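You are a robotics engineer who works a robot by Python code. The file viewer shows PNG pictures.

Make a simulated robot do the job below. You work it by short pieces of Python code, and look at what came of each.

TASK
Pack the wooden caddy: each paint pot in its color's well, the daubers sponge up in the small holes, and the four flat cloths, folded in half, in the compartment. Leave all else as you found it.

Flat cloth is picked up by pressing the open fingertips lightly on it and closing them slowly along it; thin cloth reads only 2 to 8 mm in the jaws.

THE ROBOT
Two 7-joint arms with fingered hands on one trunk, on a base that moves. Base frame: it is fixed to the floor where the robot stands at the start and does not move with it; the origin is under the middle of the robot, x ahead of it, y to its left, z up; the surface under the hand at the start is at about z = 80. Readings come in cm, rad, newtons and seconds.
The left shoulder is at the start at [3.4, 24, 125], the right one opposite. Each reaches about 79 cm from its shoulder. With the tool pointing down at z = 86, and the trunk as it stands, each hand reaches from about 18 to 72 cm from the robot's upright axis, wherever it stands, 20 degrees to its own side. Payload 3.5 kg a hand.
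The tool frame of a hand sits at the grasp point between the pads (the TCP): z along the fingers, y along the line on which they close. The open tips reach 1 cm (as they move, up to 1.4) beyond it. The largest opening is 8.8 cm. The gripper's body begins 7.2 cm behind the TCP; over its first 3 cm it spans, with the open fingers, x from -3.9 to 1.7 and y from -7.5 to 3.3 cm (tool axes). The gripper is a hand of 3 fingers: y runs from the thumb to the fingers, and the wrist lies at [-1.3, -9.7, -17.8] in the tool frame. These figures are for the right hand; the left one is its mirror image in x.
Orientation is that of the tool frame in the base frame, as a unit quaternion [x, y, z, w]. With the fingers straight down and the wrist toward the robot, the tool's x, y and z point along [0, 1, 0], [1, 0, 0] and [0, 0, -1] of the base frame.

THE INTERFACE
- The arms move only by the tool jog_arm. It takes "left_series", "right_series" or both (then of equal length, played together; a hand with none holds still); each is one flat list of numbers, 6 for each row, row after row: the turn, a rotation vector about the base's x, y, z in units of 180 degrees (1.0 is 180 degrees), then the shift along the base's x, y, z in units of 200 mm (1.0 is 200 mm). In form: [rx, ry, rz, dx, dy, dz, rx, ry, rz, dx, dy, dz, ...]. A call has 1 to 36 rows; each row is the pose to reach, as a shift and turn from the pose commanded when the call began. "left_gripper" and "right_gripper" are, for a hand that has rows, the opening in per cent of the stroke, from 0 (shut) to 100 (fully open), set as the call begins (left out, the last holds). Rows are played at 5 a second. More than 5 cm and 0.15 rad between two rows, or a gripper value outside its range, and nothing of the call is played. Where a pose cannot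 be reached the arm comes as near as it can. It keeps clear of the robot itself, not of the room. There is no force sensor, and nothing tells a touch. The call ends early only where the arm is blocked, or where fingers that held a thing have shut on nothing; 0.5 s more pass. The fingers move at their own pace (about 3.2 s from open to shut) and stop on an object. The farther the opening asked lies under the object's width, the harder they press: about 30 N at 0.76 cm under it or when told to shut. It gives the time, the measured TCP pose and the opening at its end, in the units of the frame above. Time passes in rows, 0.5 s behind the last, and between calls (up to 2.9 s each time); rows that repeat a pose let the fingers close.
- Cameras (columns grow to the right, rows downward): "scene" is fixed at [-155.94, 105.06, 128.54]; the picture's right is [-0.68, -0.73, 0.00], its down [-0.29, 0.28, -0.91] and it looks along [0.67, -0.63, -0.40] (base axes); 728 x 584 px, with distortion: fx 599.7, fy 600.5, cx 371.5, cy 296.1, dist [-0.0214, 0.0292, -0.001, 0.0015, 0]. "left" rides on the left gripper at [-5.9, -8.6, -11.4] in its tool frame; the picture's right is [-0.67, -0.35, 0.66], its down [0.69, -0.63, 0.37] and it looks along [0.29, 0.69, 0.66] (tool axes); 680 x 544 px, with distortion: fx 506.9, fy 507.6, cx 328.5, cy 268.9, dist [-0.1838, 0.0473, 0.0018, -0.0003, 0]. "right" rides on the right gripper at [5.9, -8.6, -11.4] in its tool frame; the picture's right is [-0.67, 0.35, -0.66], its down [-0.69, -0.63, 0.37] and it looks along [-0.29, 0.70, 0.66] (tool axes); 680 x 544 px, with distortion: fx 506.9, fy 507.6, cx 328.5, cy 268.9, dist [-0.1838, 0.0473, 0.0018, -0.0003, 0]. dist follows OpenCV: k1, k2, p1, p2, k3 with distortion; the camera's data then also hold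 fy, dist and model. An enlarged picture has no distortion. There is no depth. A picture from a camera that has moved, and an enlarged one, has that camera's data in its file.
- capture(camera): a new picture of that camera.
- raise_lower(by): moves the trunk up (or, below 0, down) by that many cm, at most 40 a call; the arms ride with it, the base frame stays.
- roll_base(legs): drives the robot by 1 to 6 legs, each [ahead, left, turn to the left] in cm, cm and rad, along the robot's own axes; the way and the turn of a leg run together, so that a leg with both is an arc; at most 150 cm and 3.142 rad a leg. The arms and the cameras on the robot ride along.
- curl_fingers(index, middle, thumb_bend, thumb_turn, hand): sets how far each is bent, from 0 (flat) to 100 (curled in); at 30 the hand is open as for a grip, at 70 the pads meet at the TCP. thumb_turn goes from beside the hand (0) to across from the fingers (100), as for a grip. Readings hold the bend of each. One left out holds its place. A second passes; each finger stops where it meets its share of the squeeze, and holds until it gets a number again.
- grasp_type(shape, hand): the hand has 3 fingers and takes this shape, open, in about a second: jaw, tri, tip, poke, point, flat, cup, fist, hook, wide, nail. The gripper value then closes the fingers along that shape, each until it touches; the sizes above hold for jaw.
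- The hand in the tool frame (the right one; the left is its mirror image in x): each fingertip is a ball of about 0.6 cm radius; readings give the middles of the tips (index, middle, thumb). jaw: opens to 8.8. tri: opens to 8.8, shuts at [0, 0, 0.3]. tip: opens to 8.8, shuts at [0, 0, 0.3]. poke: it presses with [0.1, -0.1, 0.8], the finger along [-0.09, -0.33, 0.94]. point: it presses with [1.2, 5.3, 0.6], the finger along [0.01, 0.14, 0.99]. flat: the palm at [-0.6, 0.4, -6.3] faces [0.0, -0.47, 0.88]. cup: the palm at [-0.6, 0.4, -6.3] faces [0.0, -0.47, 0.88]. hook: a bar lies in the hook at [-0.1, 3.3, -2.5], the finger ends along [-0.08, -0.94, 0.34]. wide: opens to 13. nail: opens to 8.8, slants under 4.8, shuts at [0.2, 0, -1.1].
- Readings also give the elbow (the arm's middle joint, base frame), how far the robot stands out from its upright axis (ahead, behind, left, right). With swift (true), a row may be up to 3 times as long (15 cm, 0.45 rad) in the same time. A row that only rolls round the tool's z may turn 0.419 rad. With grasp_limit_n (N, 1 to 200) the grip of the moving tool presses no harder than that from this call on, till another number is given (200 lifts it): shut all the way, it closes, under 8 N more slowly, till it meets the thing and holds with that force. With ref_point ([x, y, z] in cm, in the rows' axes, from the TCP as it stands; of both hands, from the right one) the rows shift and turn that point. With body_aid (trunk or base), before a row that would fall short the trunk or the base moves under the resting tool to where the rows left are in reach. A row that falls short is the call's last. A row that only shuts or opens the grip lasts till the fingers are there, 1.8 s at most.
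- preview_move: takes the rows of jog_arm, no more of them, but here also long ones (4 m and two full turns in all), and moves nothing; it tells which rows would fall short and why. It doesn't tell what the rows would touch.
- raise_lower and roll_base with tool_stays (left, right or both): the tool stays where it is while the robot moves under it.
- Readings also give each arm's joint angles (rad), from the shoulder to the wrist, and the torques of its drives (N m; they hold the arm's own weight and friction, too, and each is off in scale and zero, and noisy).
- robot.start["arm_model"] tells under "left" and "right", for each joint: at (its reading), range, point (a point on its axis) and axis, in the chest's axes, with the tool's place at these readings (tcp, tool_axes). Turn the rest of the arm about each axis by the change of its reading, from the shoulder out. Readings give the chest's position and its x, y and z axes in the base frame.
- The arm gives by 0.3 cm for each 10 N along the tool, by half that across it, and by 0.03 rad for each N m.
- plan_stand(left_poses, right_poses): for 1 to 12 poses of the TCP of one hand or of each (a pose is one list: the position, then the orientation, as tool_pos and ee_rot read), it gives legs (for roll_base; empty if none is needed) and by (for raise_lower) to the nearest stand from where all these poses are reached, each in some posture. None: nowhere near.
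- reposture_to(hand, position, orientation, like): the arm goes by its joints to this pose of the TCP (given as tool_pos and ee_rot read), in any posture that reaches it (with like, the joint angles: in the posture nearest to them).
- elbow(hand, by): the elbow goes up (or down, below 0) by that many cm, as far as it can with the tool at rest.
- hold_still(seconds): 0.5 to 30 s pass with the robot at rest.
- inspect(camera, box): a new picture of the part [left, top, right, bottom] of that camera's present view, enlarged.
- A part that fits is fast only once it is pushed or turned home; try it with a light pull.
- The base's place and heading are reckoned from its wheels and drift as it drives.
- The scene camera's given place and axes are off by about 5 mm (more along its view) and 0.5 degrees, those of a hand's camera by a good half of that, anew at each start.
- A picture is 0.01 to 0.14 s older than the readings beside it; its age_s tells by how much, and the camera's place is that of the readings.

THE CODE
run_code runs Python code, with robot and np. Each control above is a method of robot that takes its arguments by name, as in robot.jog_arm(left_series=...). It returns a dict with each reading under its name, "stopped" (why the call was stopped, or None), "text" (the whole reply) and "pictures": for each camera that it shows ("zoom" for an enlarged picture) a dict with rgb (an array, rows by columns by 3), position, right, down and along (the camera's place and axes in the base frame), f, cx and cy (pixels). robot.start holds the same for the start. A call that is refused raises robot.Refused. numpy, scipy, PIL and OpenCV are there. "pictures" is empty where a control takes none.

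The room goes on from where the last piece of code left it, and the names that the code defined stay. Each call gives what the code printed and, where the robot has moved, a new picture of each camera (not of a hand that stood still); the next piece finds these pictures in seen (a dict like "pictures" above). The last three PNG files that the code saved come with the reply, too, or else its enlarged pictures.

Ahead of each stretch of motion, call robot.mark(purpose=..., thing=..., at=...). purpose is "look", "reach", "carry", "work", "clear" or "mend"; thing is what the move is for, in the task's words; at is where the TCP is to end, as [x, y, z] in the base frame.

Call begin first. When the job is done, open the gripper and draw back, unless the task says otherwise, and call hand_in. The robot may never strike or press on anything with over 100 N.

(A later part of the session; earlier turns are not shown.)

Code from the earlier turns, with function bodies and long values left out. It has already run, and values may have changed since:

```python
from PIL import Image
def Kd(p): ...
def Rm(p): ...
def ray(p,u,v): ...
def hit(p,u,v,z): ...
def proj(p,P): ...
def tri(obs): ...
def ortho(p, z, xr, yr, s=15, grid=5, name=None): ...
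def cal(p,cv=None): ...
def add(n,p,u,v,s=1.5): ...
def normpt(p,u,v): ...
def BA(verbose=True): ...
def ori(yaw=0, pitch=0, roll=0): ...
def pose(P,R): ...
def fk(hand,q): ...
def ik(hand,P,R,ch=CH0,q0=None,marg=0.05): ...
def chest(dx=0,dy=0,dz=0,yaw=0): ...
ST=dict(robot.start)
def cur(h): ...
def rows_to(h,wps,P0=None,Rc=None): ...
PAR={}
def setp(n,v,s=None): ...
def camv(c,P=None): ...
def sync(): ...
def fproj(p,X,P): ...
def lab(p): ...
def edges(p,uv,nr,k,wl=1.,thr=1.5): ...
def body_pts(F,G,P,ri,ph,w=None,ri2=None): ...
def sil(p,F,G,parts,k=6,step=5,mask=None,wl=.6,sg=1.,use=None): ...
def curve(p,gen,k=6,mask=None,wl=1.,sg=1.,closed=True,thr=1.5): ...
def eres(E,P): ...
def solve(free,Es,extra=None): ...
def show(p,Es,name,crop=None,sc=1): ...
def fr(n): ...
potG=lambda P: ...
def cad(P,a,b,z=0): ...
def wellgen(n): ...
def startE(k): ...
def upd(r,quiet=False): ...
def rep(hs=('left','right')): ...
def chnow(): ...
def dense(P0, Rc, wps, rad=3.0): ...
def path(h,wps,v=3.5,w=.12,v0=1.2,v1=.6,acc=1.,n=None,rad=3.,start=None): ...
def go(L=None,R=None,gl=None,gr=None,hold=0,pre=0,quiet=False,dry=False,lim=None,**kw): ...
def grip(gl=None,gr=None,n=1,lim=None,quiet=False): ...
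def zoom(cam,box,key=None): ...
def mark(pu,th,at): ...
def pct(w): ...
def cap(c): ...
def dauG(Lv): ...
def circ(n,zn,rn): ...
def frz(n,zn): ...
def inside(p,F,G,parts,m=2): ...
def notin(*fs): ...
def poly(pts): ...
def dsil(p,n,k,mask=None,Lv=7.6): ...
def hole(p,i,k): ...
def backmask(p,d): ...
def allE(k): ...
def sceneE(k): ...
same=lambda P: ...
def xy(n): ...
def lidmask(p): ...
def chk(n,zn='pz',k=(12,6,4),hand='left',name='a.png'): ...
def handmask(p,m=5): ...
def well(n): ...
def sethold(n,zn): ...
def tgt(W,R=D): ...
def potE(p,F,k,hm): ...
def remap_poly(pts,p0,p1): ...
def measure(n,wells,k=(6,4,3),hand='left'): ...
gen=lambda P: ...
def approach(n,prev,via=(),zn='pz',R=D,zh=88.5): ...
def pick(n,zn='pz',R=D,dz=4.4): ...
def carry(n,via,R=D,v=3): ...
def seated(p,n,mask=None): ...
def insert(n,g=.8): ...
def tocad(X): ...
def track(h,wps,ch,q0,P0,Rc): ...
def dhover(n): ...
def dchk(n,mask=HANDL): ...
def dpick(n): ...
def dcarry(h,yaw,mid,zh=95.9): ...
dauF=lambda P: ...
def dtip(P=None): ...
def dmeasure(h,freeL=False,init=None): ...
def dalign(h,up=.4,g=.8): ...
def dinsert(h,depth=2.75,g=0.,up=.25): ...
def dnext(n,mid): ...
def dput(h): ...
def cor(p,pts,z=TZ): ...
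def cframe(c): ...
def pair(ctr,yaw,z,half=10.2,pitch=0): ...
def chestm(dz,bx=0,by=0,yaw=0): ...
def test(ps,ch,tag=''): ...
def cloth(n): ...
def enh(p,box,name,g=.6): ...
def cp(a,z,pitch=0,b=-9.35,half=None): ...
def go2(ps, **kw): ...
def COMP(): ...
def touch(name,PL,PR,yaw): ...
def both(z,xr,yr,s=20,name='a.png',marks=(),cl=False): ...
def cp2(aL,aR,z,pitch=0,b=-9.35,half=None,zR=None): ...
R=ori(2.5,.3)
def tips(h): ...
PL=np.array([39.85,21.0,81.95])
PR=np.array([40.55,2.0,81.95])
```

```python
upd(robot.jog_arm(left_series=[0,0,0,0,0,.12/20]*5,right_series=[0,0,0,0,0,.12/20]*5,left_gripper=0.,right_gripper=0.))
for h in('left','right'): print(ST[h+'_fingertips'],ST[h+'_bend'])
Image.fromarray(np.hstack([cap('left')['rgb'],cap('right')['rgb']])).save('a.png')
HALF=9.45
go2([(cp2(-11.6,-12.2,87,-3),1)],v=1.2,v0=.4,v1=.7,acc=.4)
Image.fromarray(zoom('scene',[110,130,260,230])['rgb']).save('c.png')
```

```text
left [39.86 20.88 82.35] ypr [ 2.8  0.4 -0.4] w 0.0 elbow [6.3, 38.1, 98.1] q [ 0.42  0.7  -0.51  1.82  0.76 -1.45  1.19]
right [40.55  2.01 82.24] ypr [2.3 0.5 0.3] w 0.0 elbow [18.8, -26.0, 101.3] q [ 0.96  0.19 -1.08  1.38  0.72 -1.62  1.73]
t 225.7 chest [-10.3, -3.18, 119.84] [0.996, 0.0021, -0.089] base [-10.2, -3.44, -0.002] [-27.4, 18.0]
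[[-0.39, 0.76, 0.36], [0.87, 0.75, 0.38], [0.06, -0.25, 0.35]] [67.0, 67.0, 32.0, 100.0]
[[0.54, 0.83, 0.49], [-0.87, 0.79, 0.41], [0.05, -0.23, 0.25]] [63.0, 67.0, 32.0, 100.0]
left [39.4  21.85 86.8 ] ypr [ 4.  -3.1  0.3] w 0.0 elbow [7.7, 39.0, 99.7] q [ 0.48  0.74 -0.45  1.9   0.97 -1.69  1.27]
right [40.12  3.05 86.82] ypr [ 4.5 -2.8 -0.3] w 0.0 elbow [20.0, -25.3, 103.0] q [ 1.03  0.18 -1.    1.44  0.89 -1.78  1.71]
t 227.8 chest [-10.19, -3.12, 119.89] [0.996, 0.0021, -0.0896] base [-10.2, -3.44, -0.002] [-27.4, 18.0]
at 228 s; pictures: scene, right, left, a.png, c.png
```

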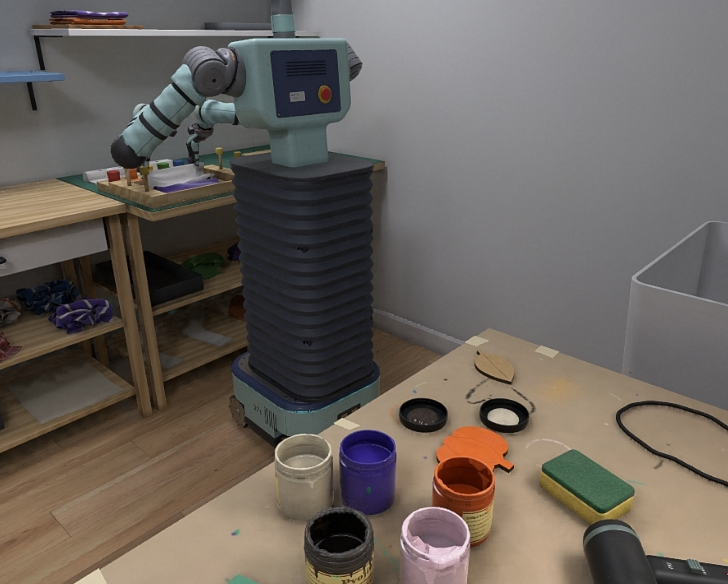

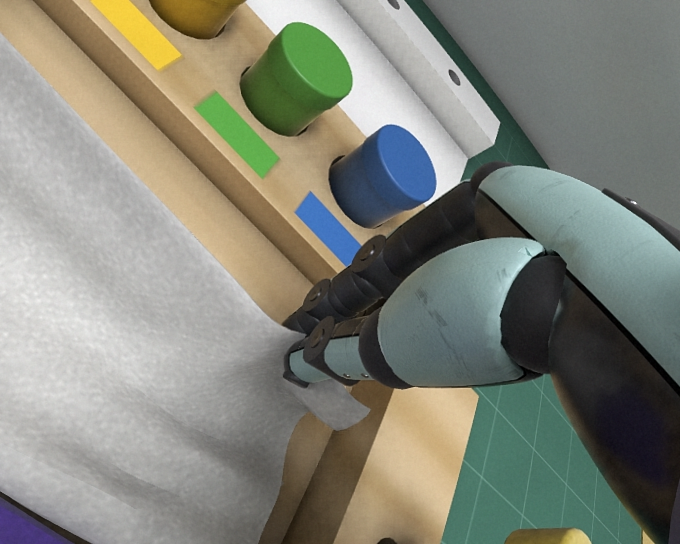

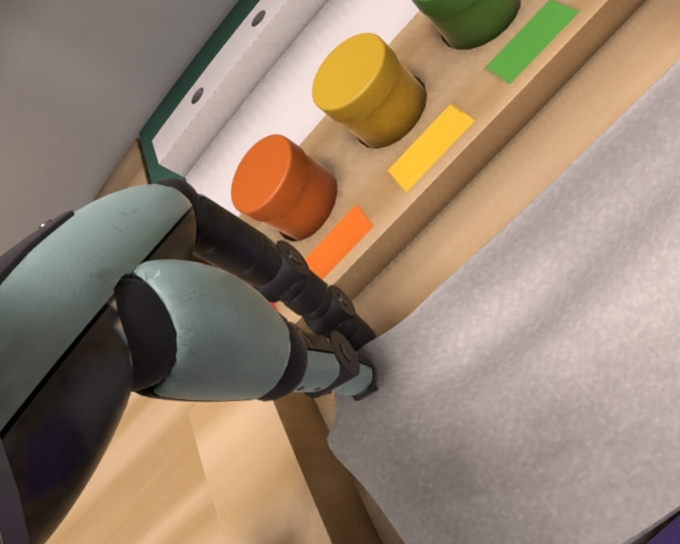

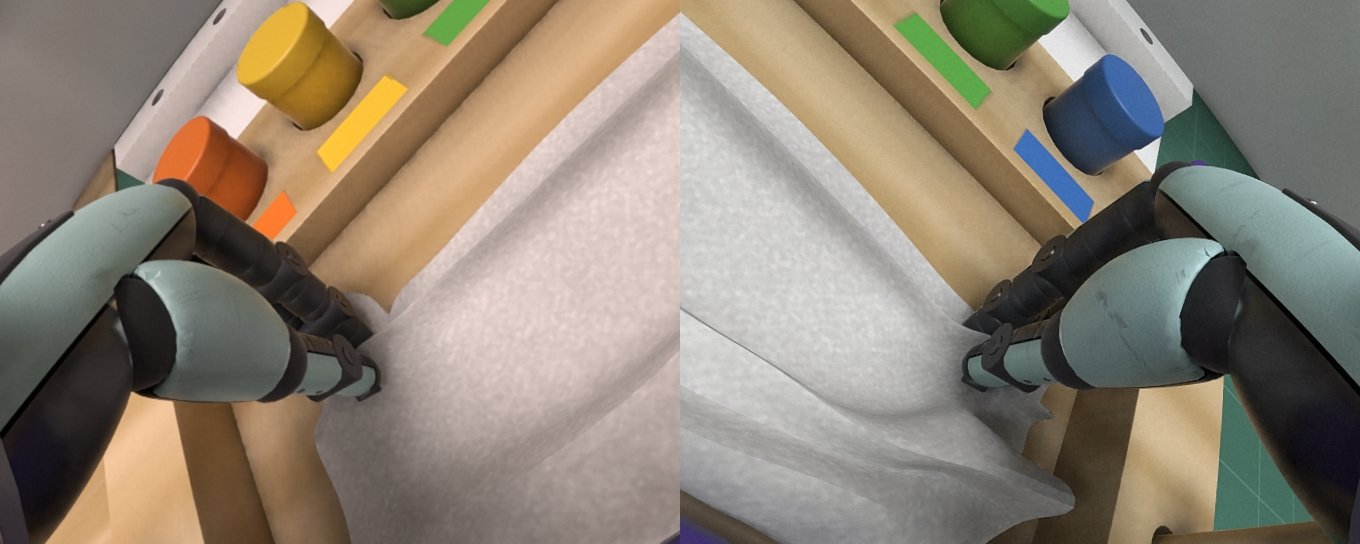

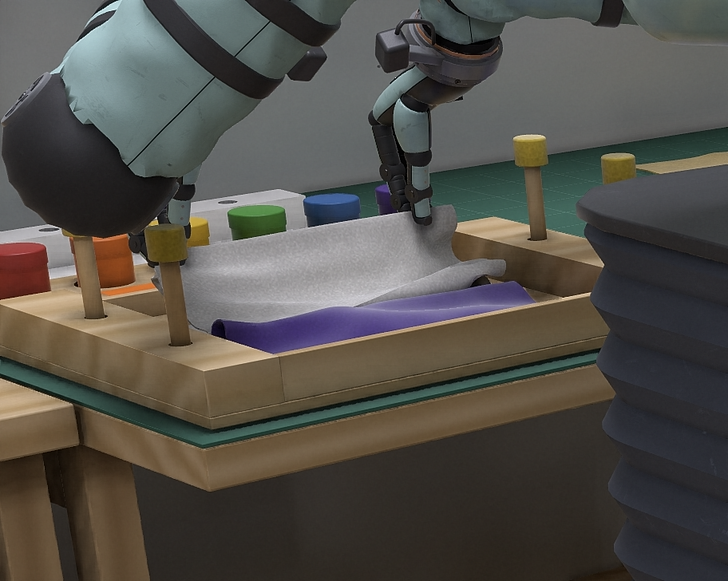

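```python
go2([(cp2(-13,-13.3,96,-5),3),(cp(-16,107.5,-8),1)],v=2,v0=.7,v1=.7,acc=.5)
Image.fromarray(zoom('scene',[90,80,260,216])['rgb']).save('c.png')
```

```text
left [ 34.93  21.54 107.39] ypr [ 4.2 -8.   0.1] w 0.0 elbow [13.5, 43.61, 113.6] q [ 0.9   1.09 -0.4   2.15  1.9  -2.28  1.84]
right [ 36.38   2.64 107.56] ypr [ 4.1 -7.9  0.1] w 0.0 elbow [25.3, -25.3, 115.2] q [ 1.42  0.3  -0.84  1.68  1.76 -2.44  2.2 ]
t 231.1 chest [-10.15, -3.12, 119.85] [0.9959, 0.0021, -0.0903] base [-10.2, -3.44, -0.002] [-27.4, 18.0]
at 231 s; pictures: scene, right, left, c.png
```

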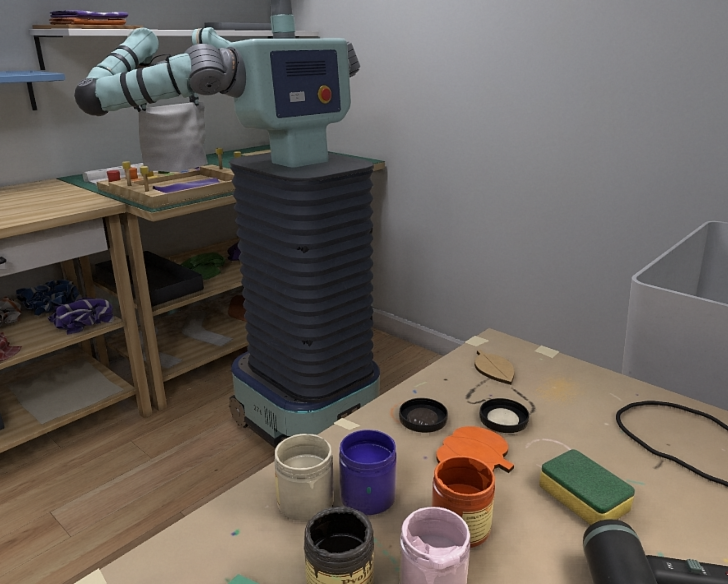

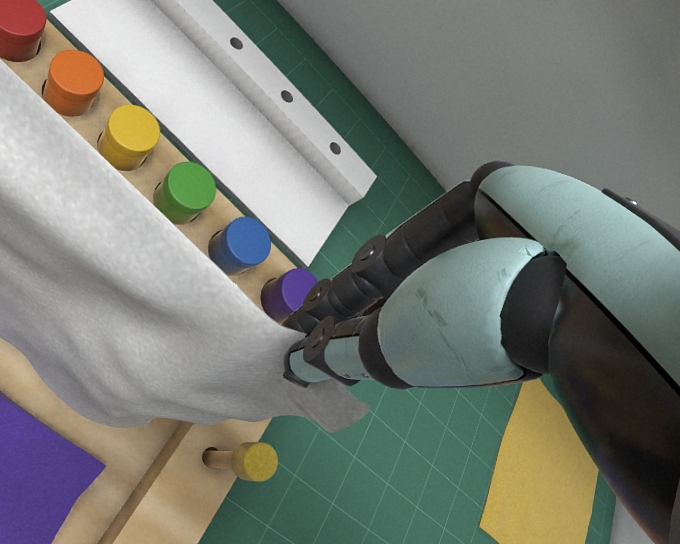

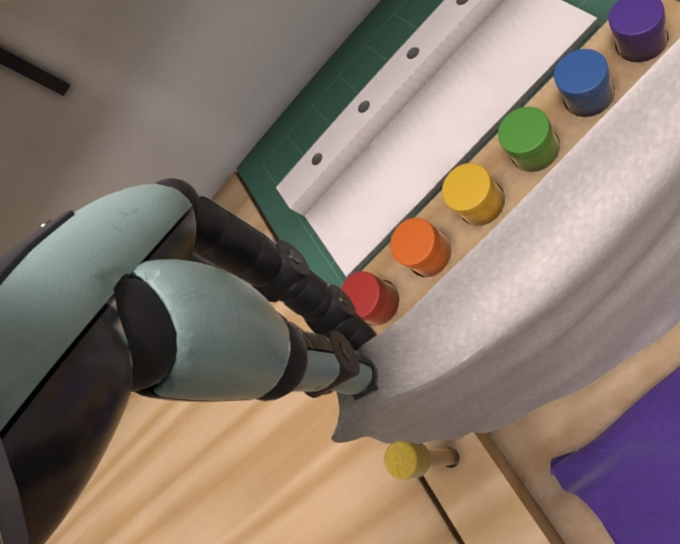

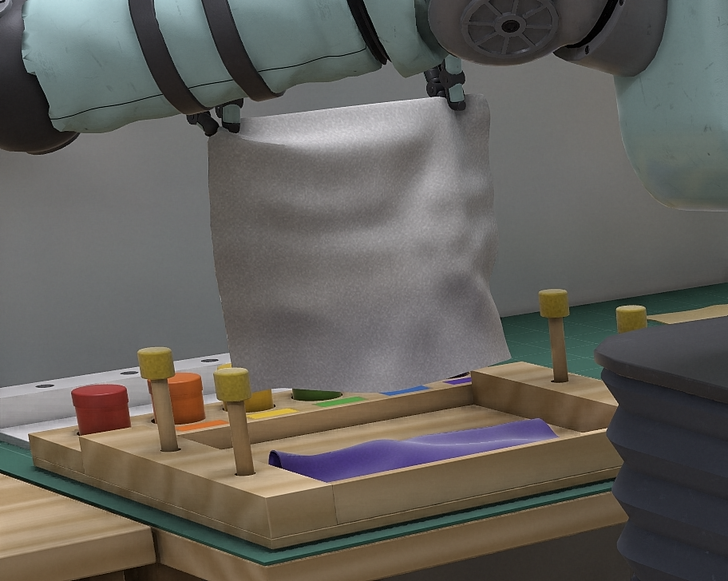

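```python
z=cal(zoom('scene',[90,80,260,216]));pl,pr=cap('left'),cap('right')
def onplane(p,u,v,a):
    d=ray(p,u,v);o=np.array(p['position']);n=np.array([np.cos(PAR['c.yaw']),np.sin(PAR['c.yaw']),0]);t=(a-tocad(o)[0])/(d@n);return tocad(o+t*d)
for uv in [(510,358),(370,392),(270,388),(486,96),(209,140),(456,108),(231,131)]: print(uv,[onplane(z,*uv,a).round(1) for a in(-17,-16,-15)])
enh('left',[280,310,440,450],'a.png');enh('right',[250,300,410,440],'b.png')
```

```text
(510, 358) [array([-17. , -20.6,  87.1]), array([-16. , -21.3,  86.8]), array([-15. , -21.9,  86.6])]
(370, 392) [array([-17. ,  -7.7,  86.2]), array([-16. ,  -8.2,  86. ]), array([-15. ,  -8.8,  85.8])]
(270, 388) [array([-17. ,   0.6,  87.8]), array([-16. ,   0.1,  87.6]), array([-15. ,  -0.4,  87.4])]
(486, 96) [array([-17. , -20.9, 107.6]), array([-16. , -21.6, 107.5]), array([-15. , -22.2, 107.4])]
(209, 140) [array([-17. ,   2.6, 106.2]), array([-16. ,   2.1, 106. ]), array([-15. ,   1.6, 105.9])]
(456, 108) [array([-17. , -18.1, 106.9]), array([-16. , -18.8, 106.8]), array([-15. , -19.4, 106.7])]
(231, 131) [array([-17. ,   0.8, 106.7]), array([-16. ,   0.3, 106.5]), array([-15. ,  -0.2, 106.4])]
at 234 s; pictures: a.png, b.png
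```

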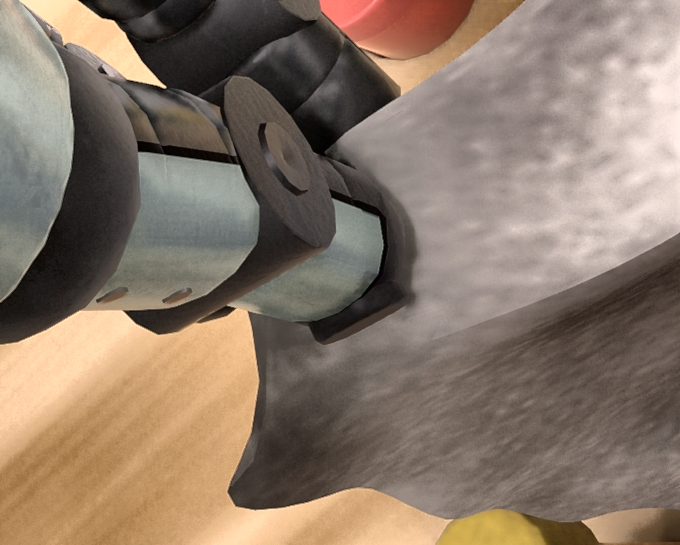

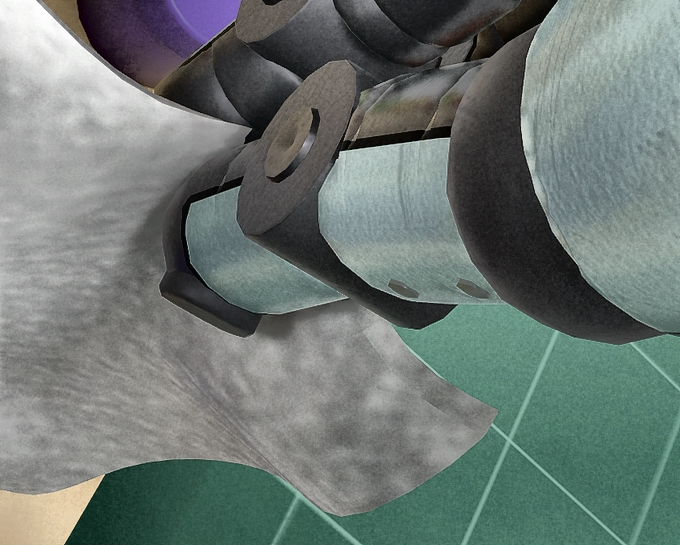

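```python
go2([(cp(-20,103.6,-8),1.5),(cp(-15.3,100,-8),2),(cp(-7.0,92.2,-5),1)],v=1.3,v0=.6,v1=.5,acc=.4)
Image.fromarray(zoom('scene',[100,110,250,230])['rgb']).save('c.png')
pl,pr=cap('left'),cap('right');both(81.2,(24,52),(-6,30),s=20,marks=[COMP()],cl=True)
```

```text
left [43.99 22.12 92.21] ypr [ 4.3 -5.1 -0.2] w 0.0 elbow [12.6, 37.8, 102.5] q [ 0.67  0.73 -0.4   1.76  1.16 -1.82  1.26]
right [45.32  3.25 92.17] ypr [ 4.  -5.4 -0.2] w 0.0 elbow [23.1, -23.6, 108.6] q [ 1.23  0.18 -0.96  1.24  1.08 -1.73  1.6 ]
t 237.9 chest [-10.1, -3.13, 119.83] [0.9959, 0.0021, -0.0908] base [-10.2, -3.44, -0.002] [-27.4, 18.0]
at 238 s; pictures: scene, right, left, c.png, a.png
```

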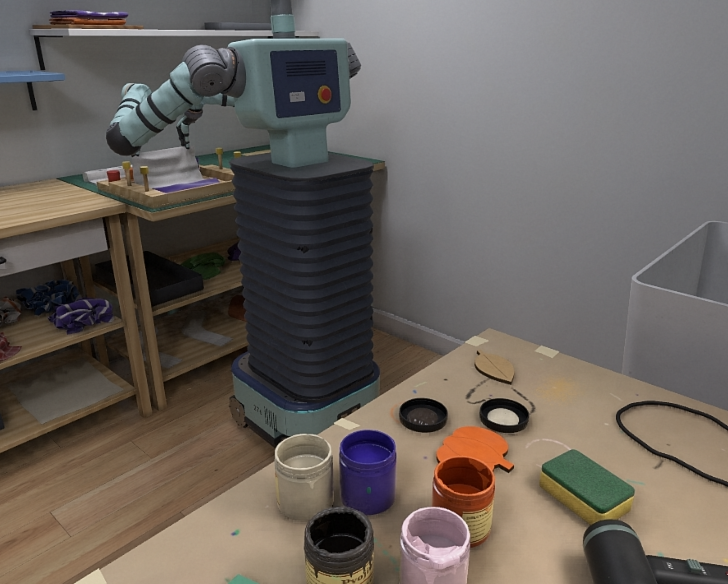

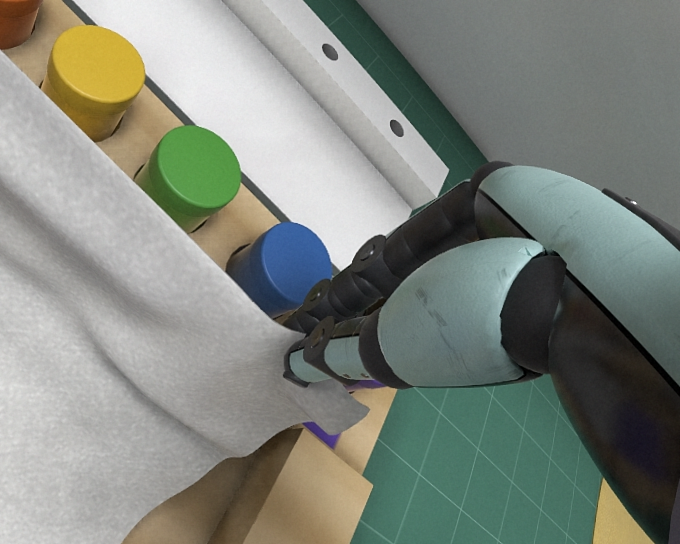

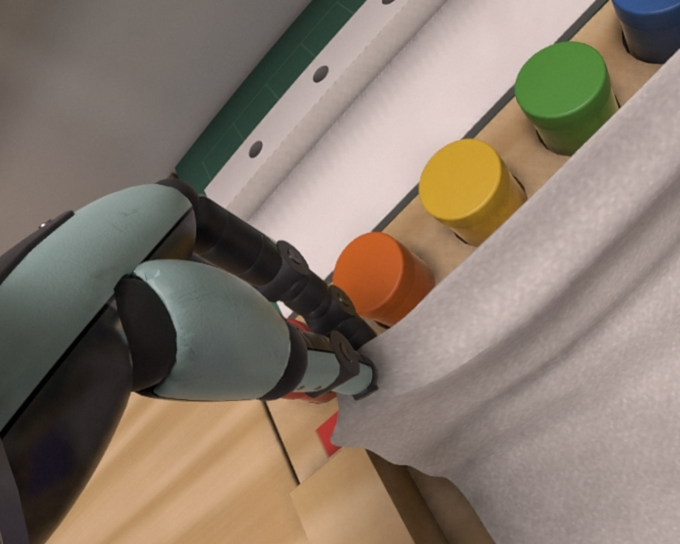

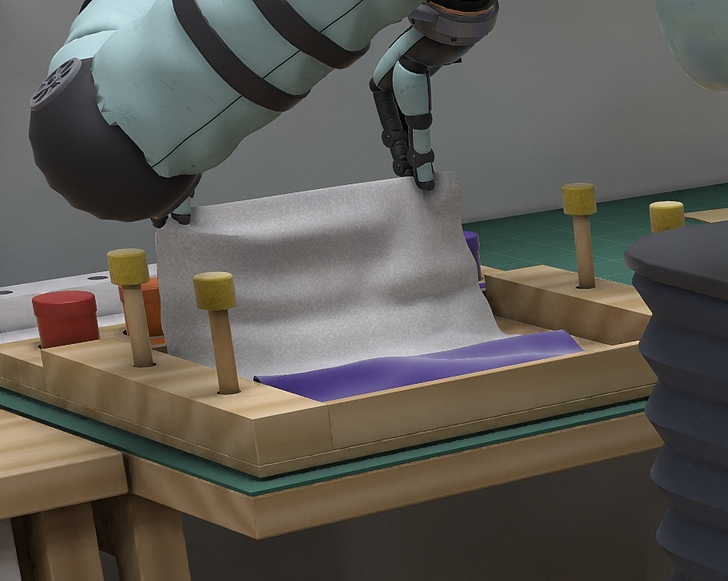

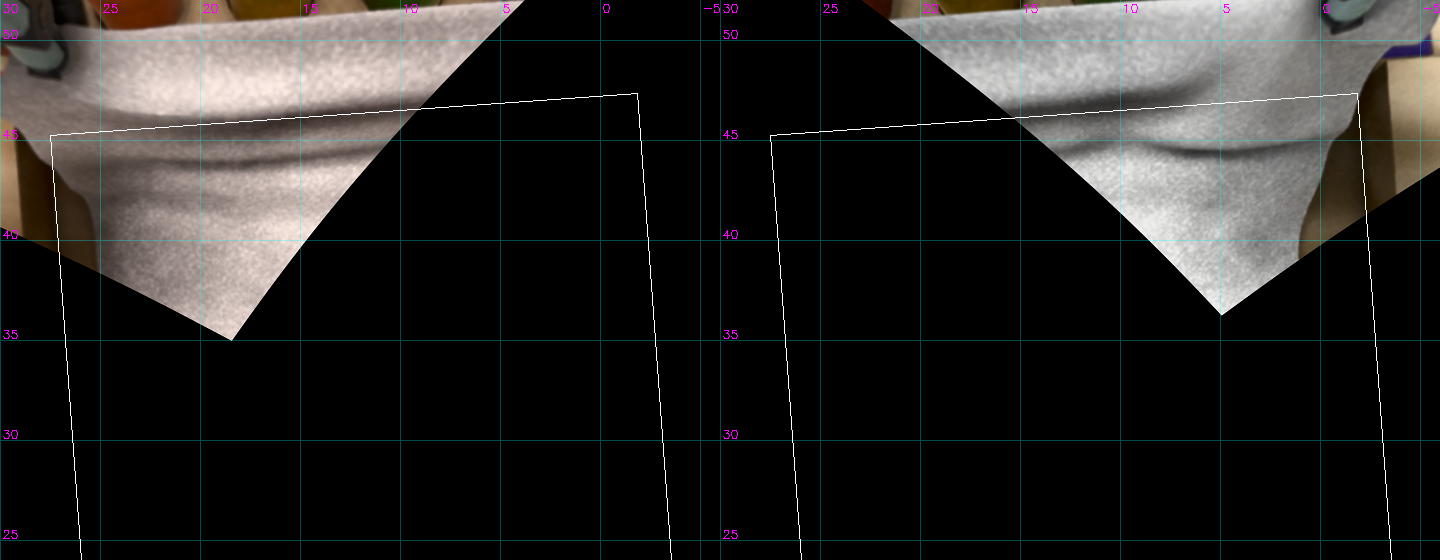

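```python
go2([(cp(-10,90.3,-2),2),(cp(-12.8,87.2,0),1)],v=1.2,v0=.6,v1=.5,acc=.4)
Image.fromarray(zoom('scene',[100,110,250,230])['rgb']).save('c.png')
pl,pr=cap('left'),cap('right');both(81.2,(24,52),(-6,30),s=20,marks=[COMP(),cur('left')[0],cur('right')[0]],cl=True)
```

```text
left [38.13 21.73 87.23] ypr [ 4.  -0.2  0.2] w 0.0 elbow [6.1, 39.5, 99.1] q [ 0.42  0.76 -0.43  1.99  0.91 -1.68  1.29]
right [39.54  2.9  87.19] ypr [ 4.  -0.2  0.3] w 0.0 elbow [20.5, -26.4, 103.6] q [ 1.05  0.22 -1.08  1.51  0.89 -1.78  1.8 ]
t 239.9 chest [-10.19, -3.14, 119.83] [0.9959, 0.0021, -0.0901] base [-10.2, -3.44, -0.002] [-27.4, 18.0]
at 240 s; pictures: scene, right, left, c.png, a.png
```

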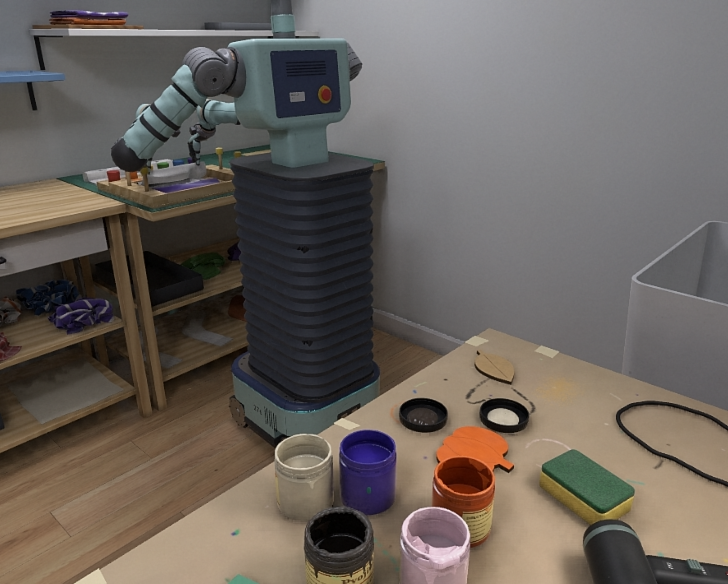

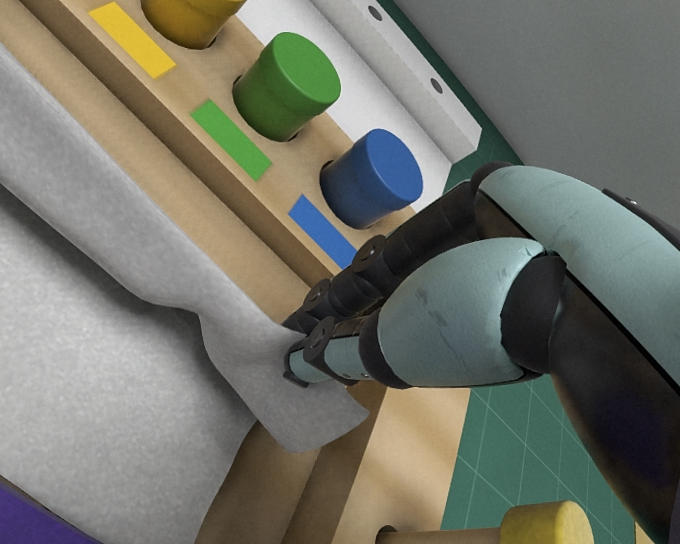

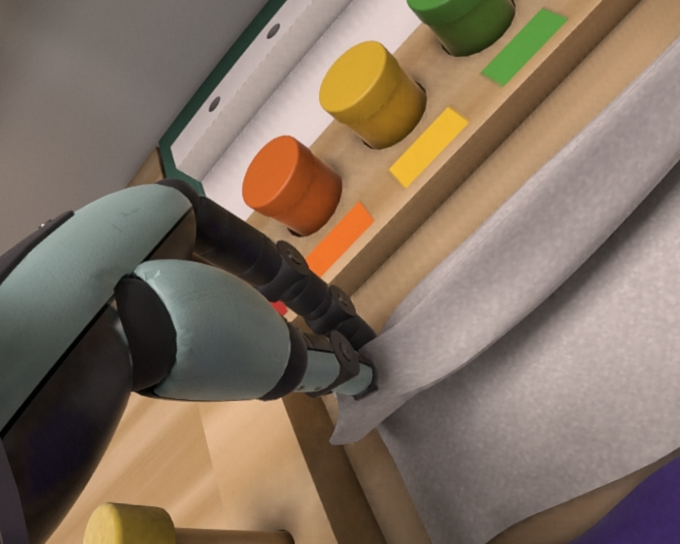

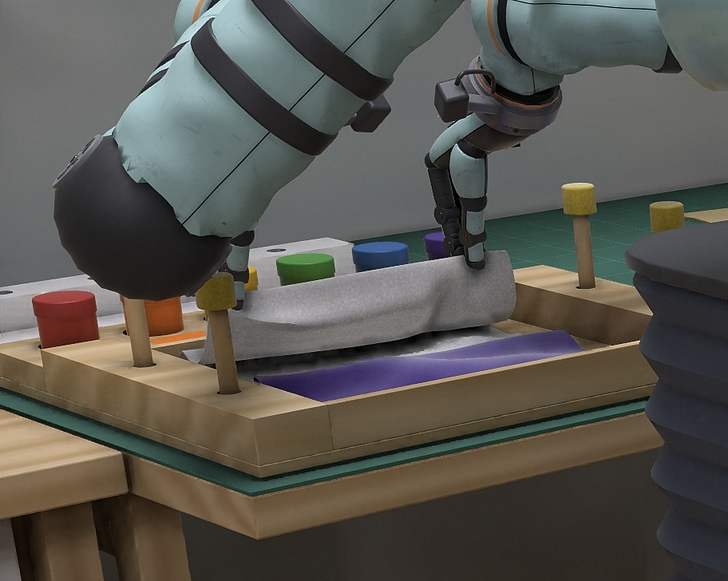

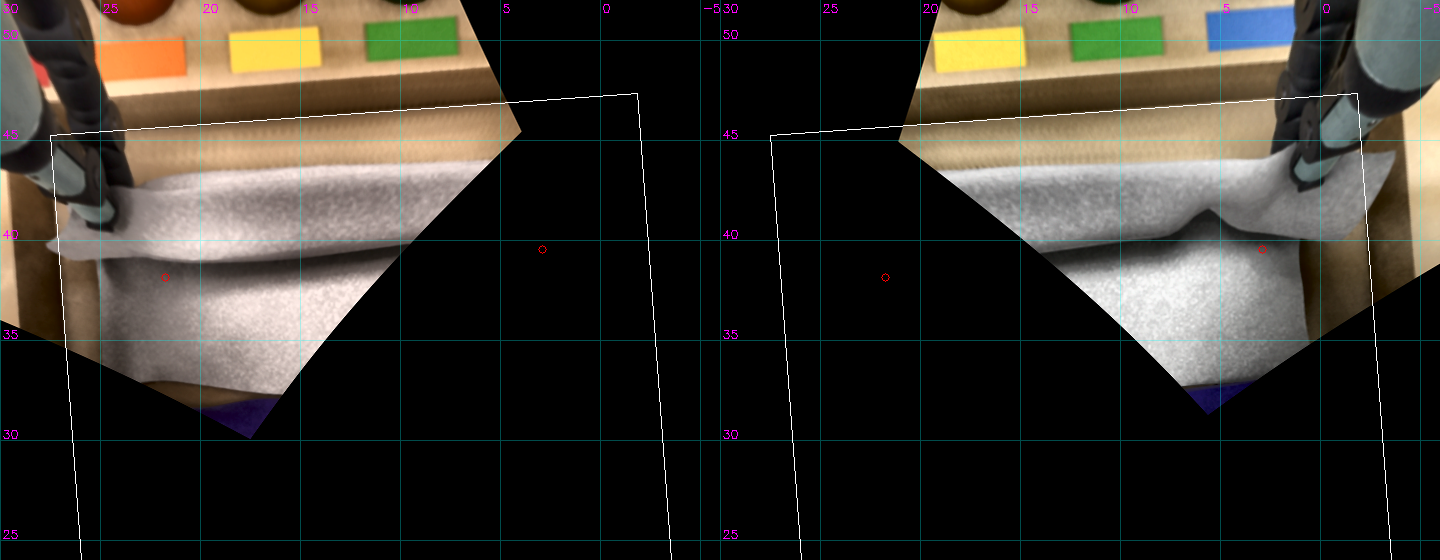

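```python
go2([(cp(-14.6,85.6,8,b=-9.0),1),(cp(-15.3,83.4,18,b=-8.9),1)],v=.9,v0=.5,v1=.4,acc=.4)
Image.fromarray(zoom('scene',[110,130,240,230])['rgb']).save('c.png')
pl,pr=cap('left'),cap('right');both(81.8,(24,52),(-6,30),s=20,marks=[COMP(),cur('left')[0],cur('right')[0]],cl=True)
```

```text
left [35.67 21.95 83.45] ypr [ 4.3 18.1 -0. ] w 0.0 elbow [-1.8, 39.8, 96.5] q [ 0.14  0.74 -0.5   2.07  0.25 -1.23  1.31]
right [36.97  3.13 83.46] ypr [ 4.6 18.4 -0.2] w 0.0 elbow [17.6, -27.6, 99.9] q [ 0.92  0.23 -1.29  1.61  0.4  -1.72  2.02]
t 241.9 chest [-10.26, -3.14, 119.83] [0.996, 0.0021, -0.0895] base [-10.2, -3.44, -0.002] [-27.4, 18.0]
at 242 s; pictures: scene, right, left, c.png, a.png
```

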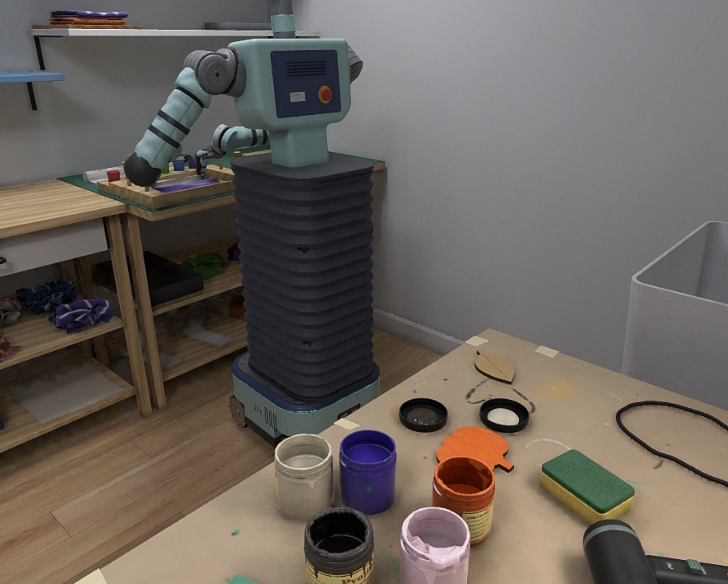

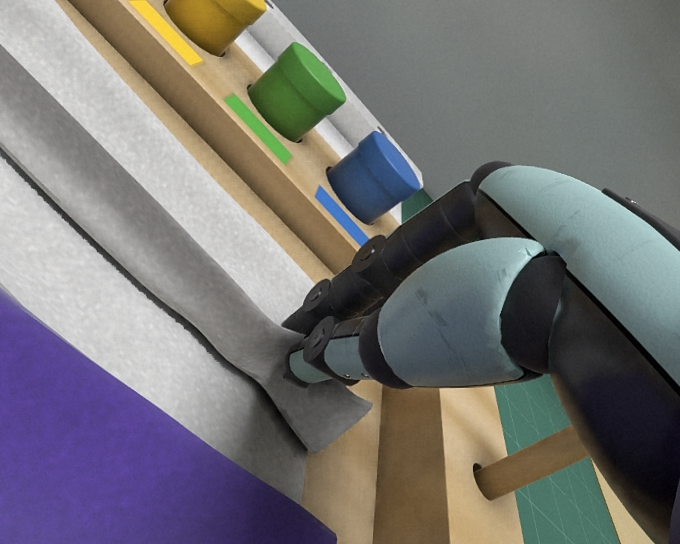

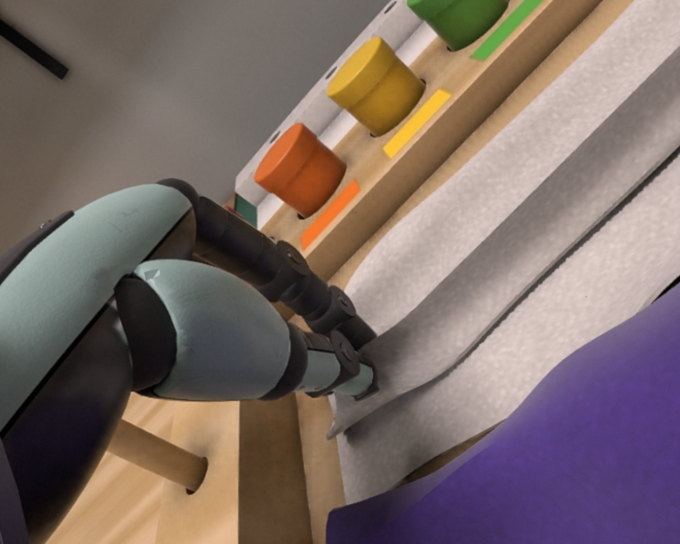

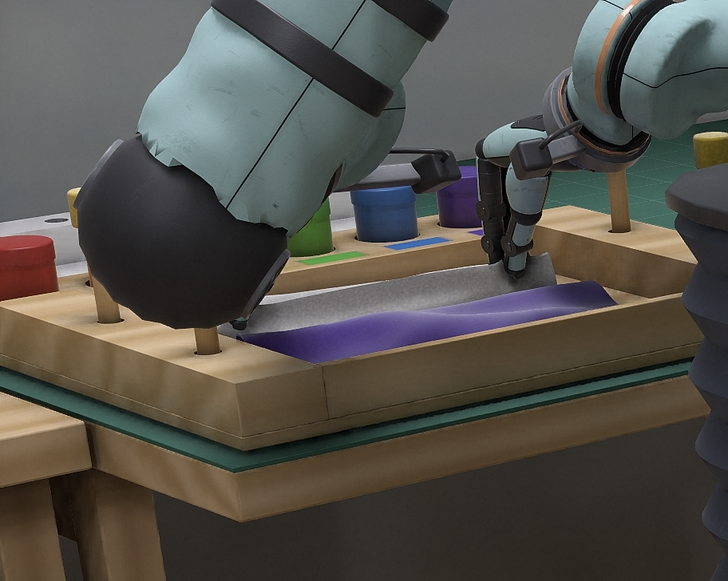

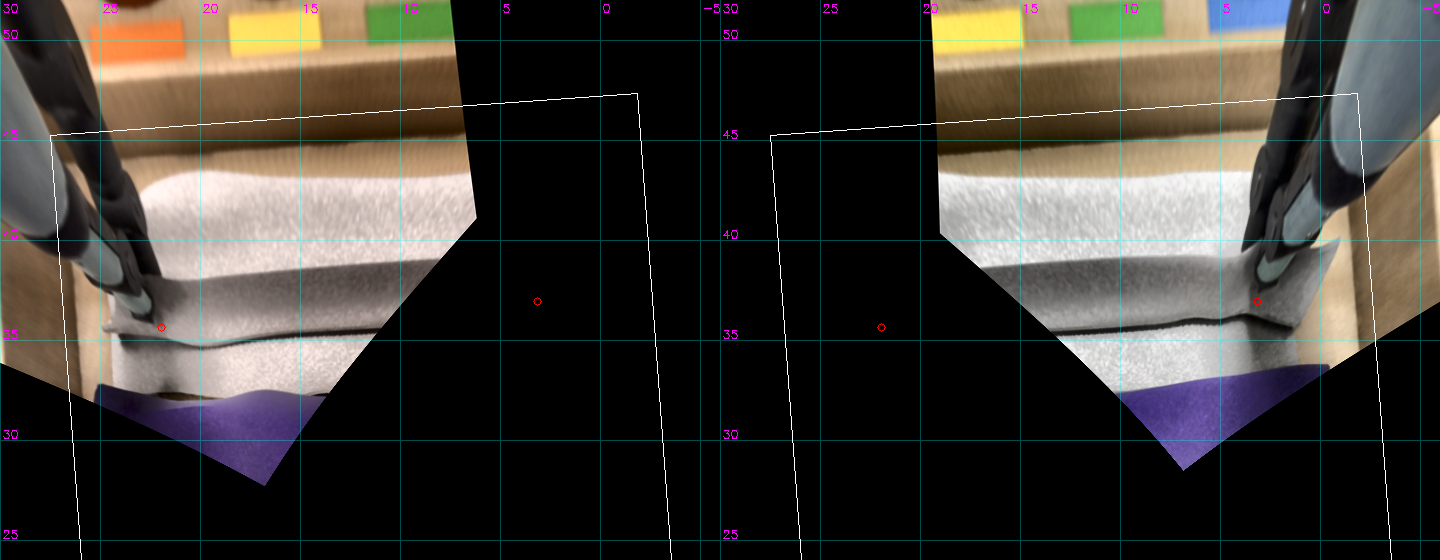

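```python
B=-8.9
go2([(cp(-12,87.3,10,b=B),2),(cp(-7.5,89.6,8,b=B),2),(cp(-4.6,88.6,10,b=B),.6),(cp(-9,87.7,20,b=B),2),(cp(-12.6,85.4,25,b=B),1.5),(cp(-14.6,83.3,26,b=B),1)],v=1.2,v0=.6,v1=.4,acc=.4)
Image.fromarray(zoom('scene',[110,130,240,230])['rgb']).save('c.png')
pl,pr=cap('left'),cap('right');both(81.5,(24,52),(-6,30),s=20,marks=[COMP(),cur('left')[0],cur('right')[0]],cl=True)
```

```text
left [36.34 22.08 83.3 ] ypr [ 4.1 25.9 -0. ] w 0.0 elbow [-3.7, 38.8, 95.4] q [ 0.08  0.69 -0.48  2.04 -0.   -1.06  1.32]
right [37.79  3.2  83.2 ] ypr [ 3.9 26.  -0.1] w 0.0 elbow [17.0, -27.4, 99.3] q [ 0.89  0.22 -1.34  1.57  0.22 -1.69  2.09]
t 246.8 chest [-10.28, -3.15, 119.82] [0.996, 0.0022, -0.0894] base [-10.2, -3.44, -0.002] [-27.4, 18.0]
at 247 s; pictures: scene, right, left, c.png, a.png
```

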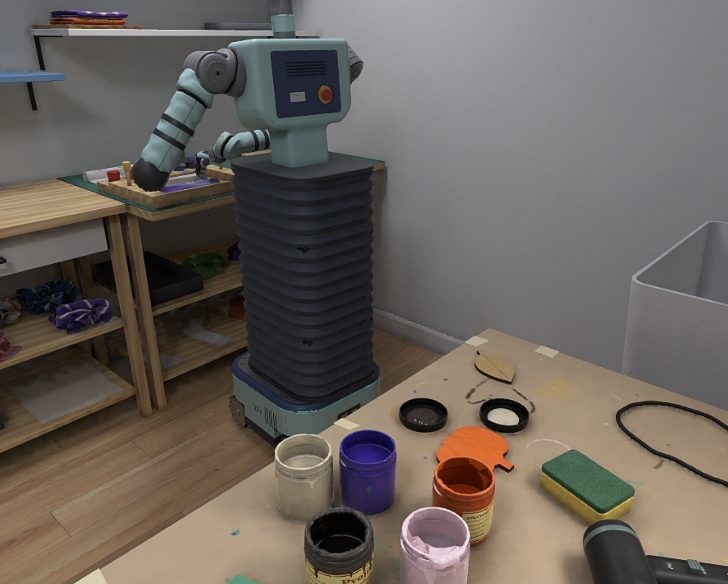

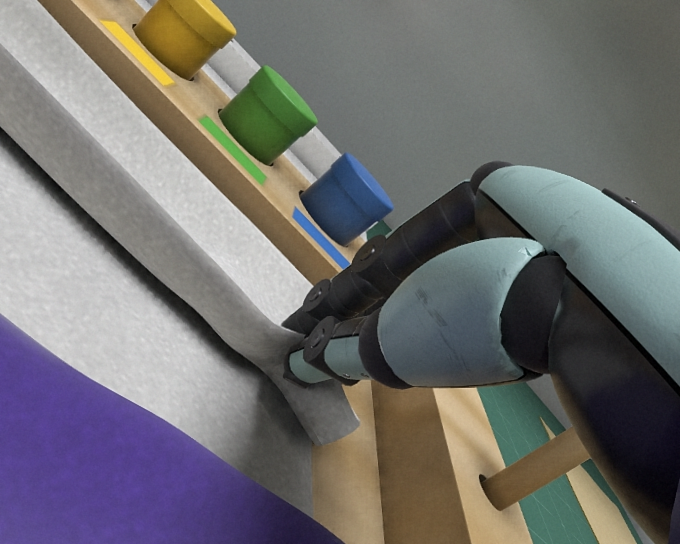

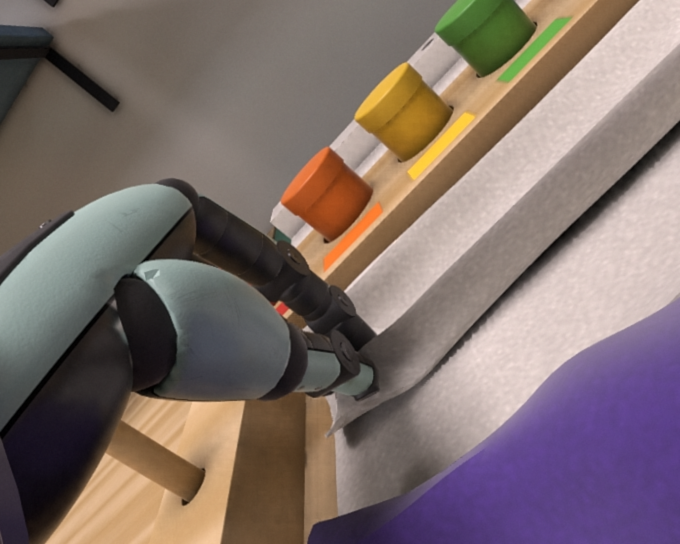

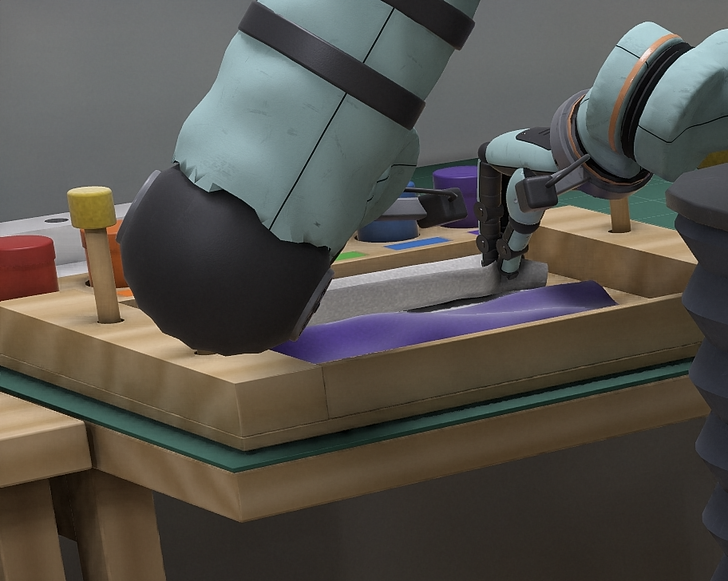

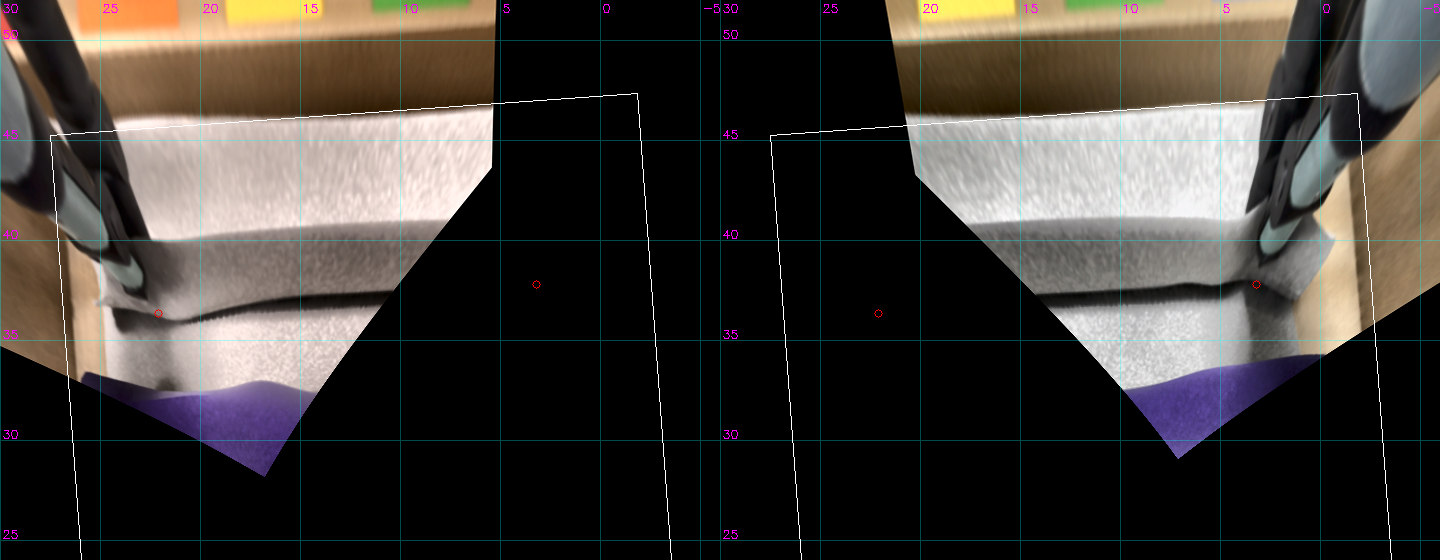

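```python
go2([(cp(-15.8,83.7,24,b=B),.5),(cp(-17.0,83.5,20,b=B),1)],v=.7,v0=.4,v1=.4,acc=.4,quiet=True)
Image.fromarray(np.hstack([cap('left')['rgb'],cap('right')['rgb']])).save('b.png')
mark('clear','white cloth',cp(-17,90,0)[0][0])
go2([(cp(-17.0,84.0,10,b=B),1)],gl=pct(3.2),gr=pct(3.2),n=5)
for h in('left','right'): print(ST[h+'_fingertips'],ST[h+'_bend'])
Image.fromarray(zoom('scene',[110,130,240,230])['rgb']).save('c.png')
```

```text
left [33.97 21.99 84.03] ypr [ 4.  10.2  0.3] w 3.34 elbow [-1.6, 39.6, 96.4] q [ 0.15  0.72 -0.43  2.13  0.49 -1.42  1.25]
right [35.3   3.02 83.97] ypr [ 3.7 10.   0.1] w 3.36 elbow [16.9, -27.4, 99.1] q [ 0.87  0.21 -1.18  1.65  0.56 -1.81  1.93]
t 249.6 chest [-10.25, -3.13, 119.87] [0.996, 0.0021, -0.0893] base [-10.2, -3.44, -0.002] [-27.4, 18.0]
[[-0.56, 2.19, 0.32], [0.86, 2.2, 0.31], [0.02, -2.25, 0.14]] [56.0, 55.0, 54.0, 100.0]
[[0.5, 2.18, 0.29], [-0.81, 2.17, 0.28], [0.04, -2.35, 0.21]] [56.0, 55.0, 54.0, 100.0]
at 250 s; pictures: scene, right, left, b.png, c.png
```

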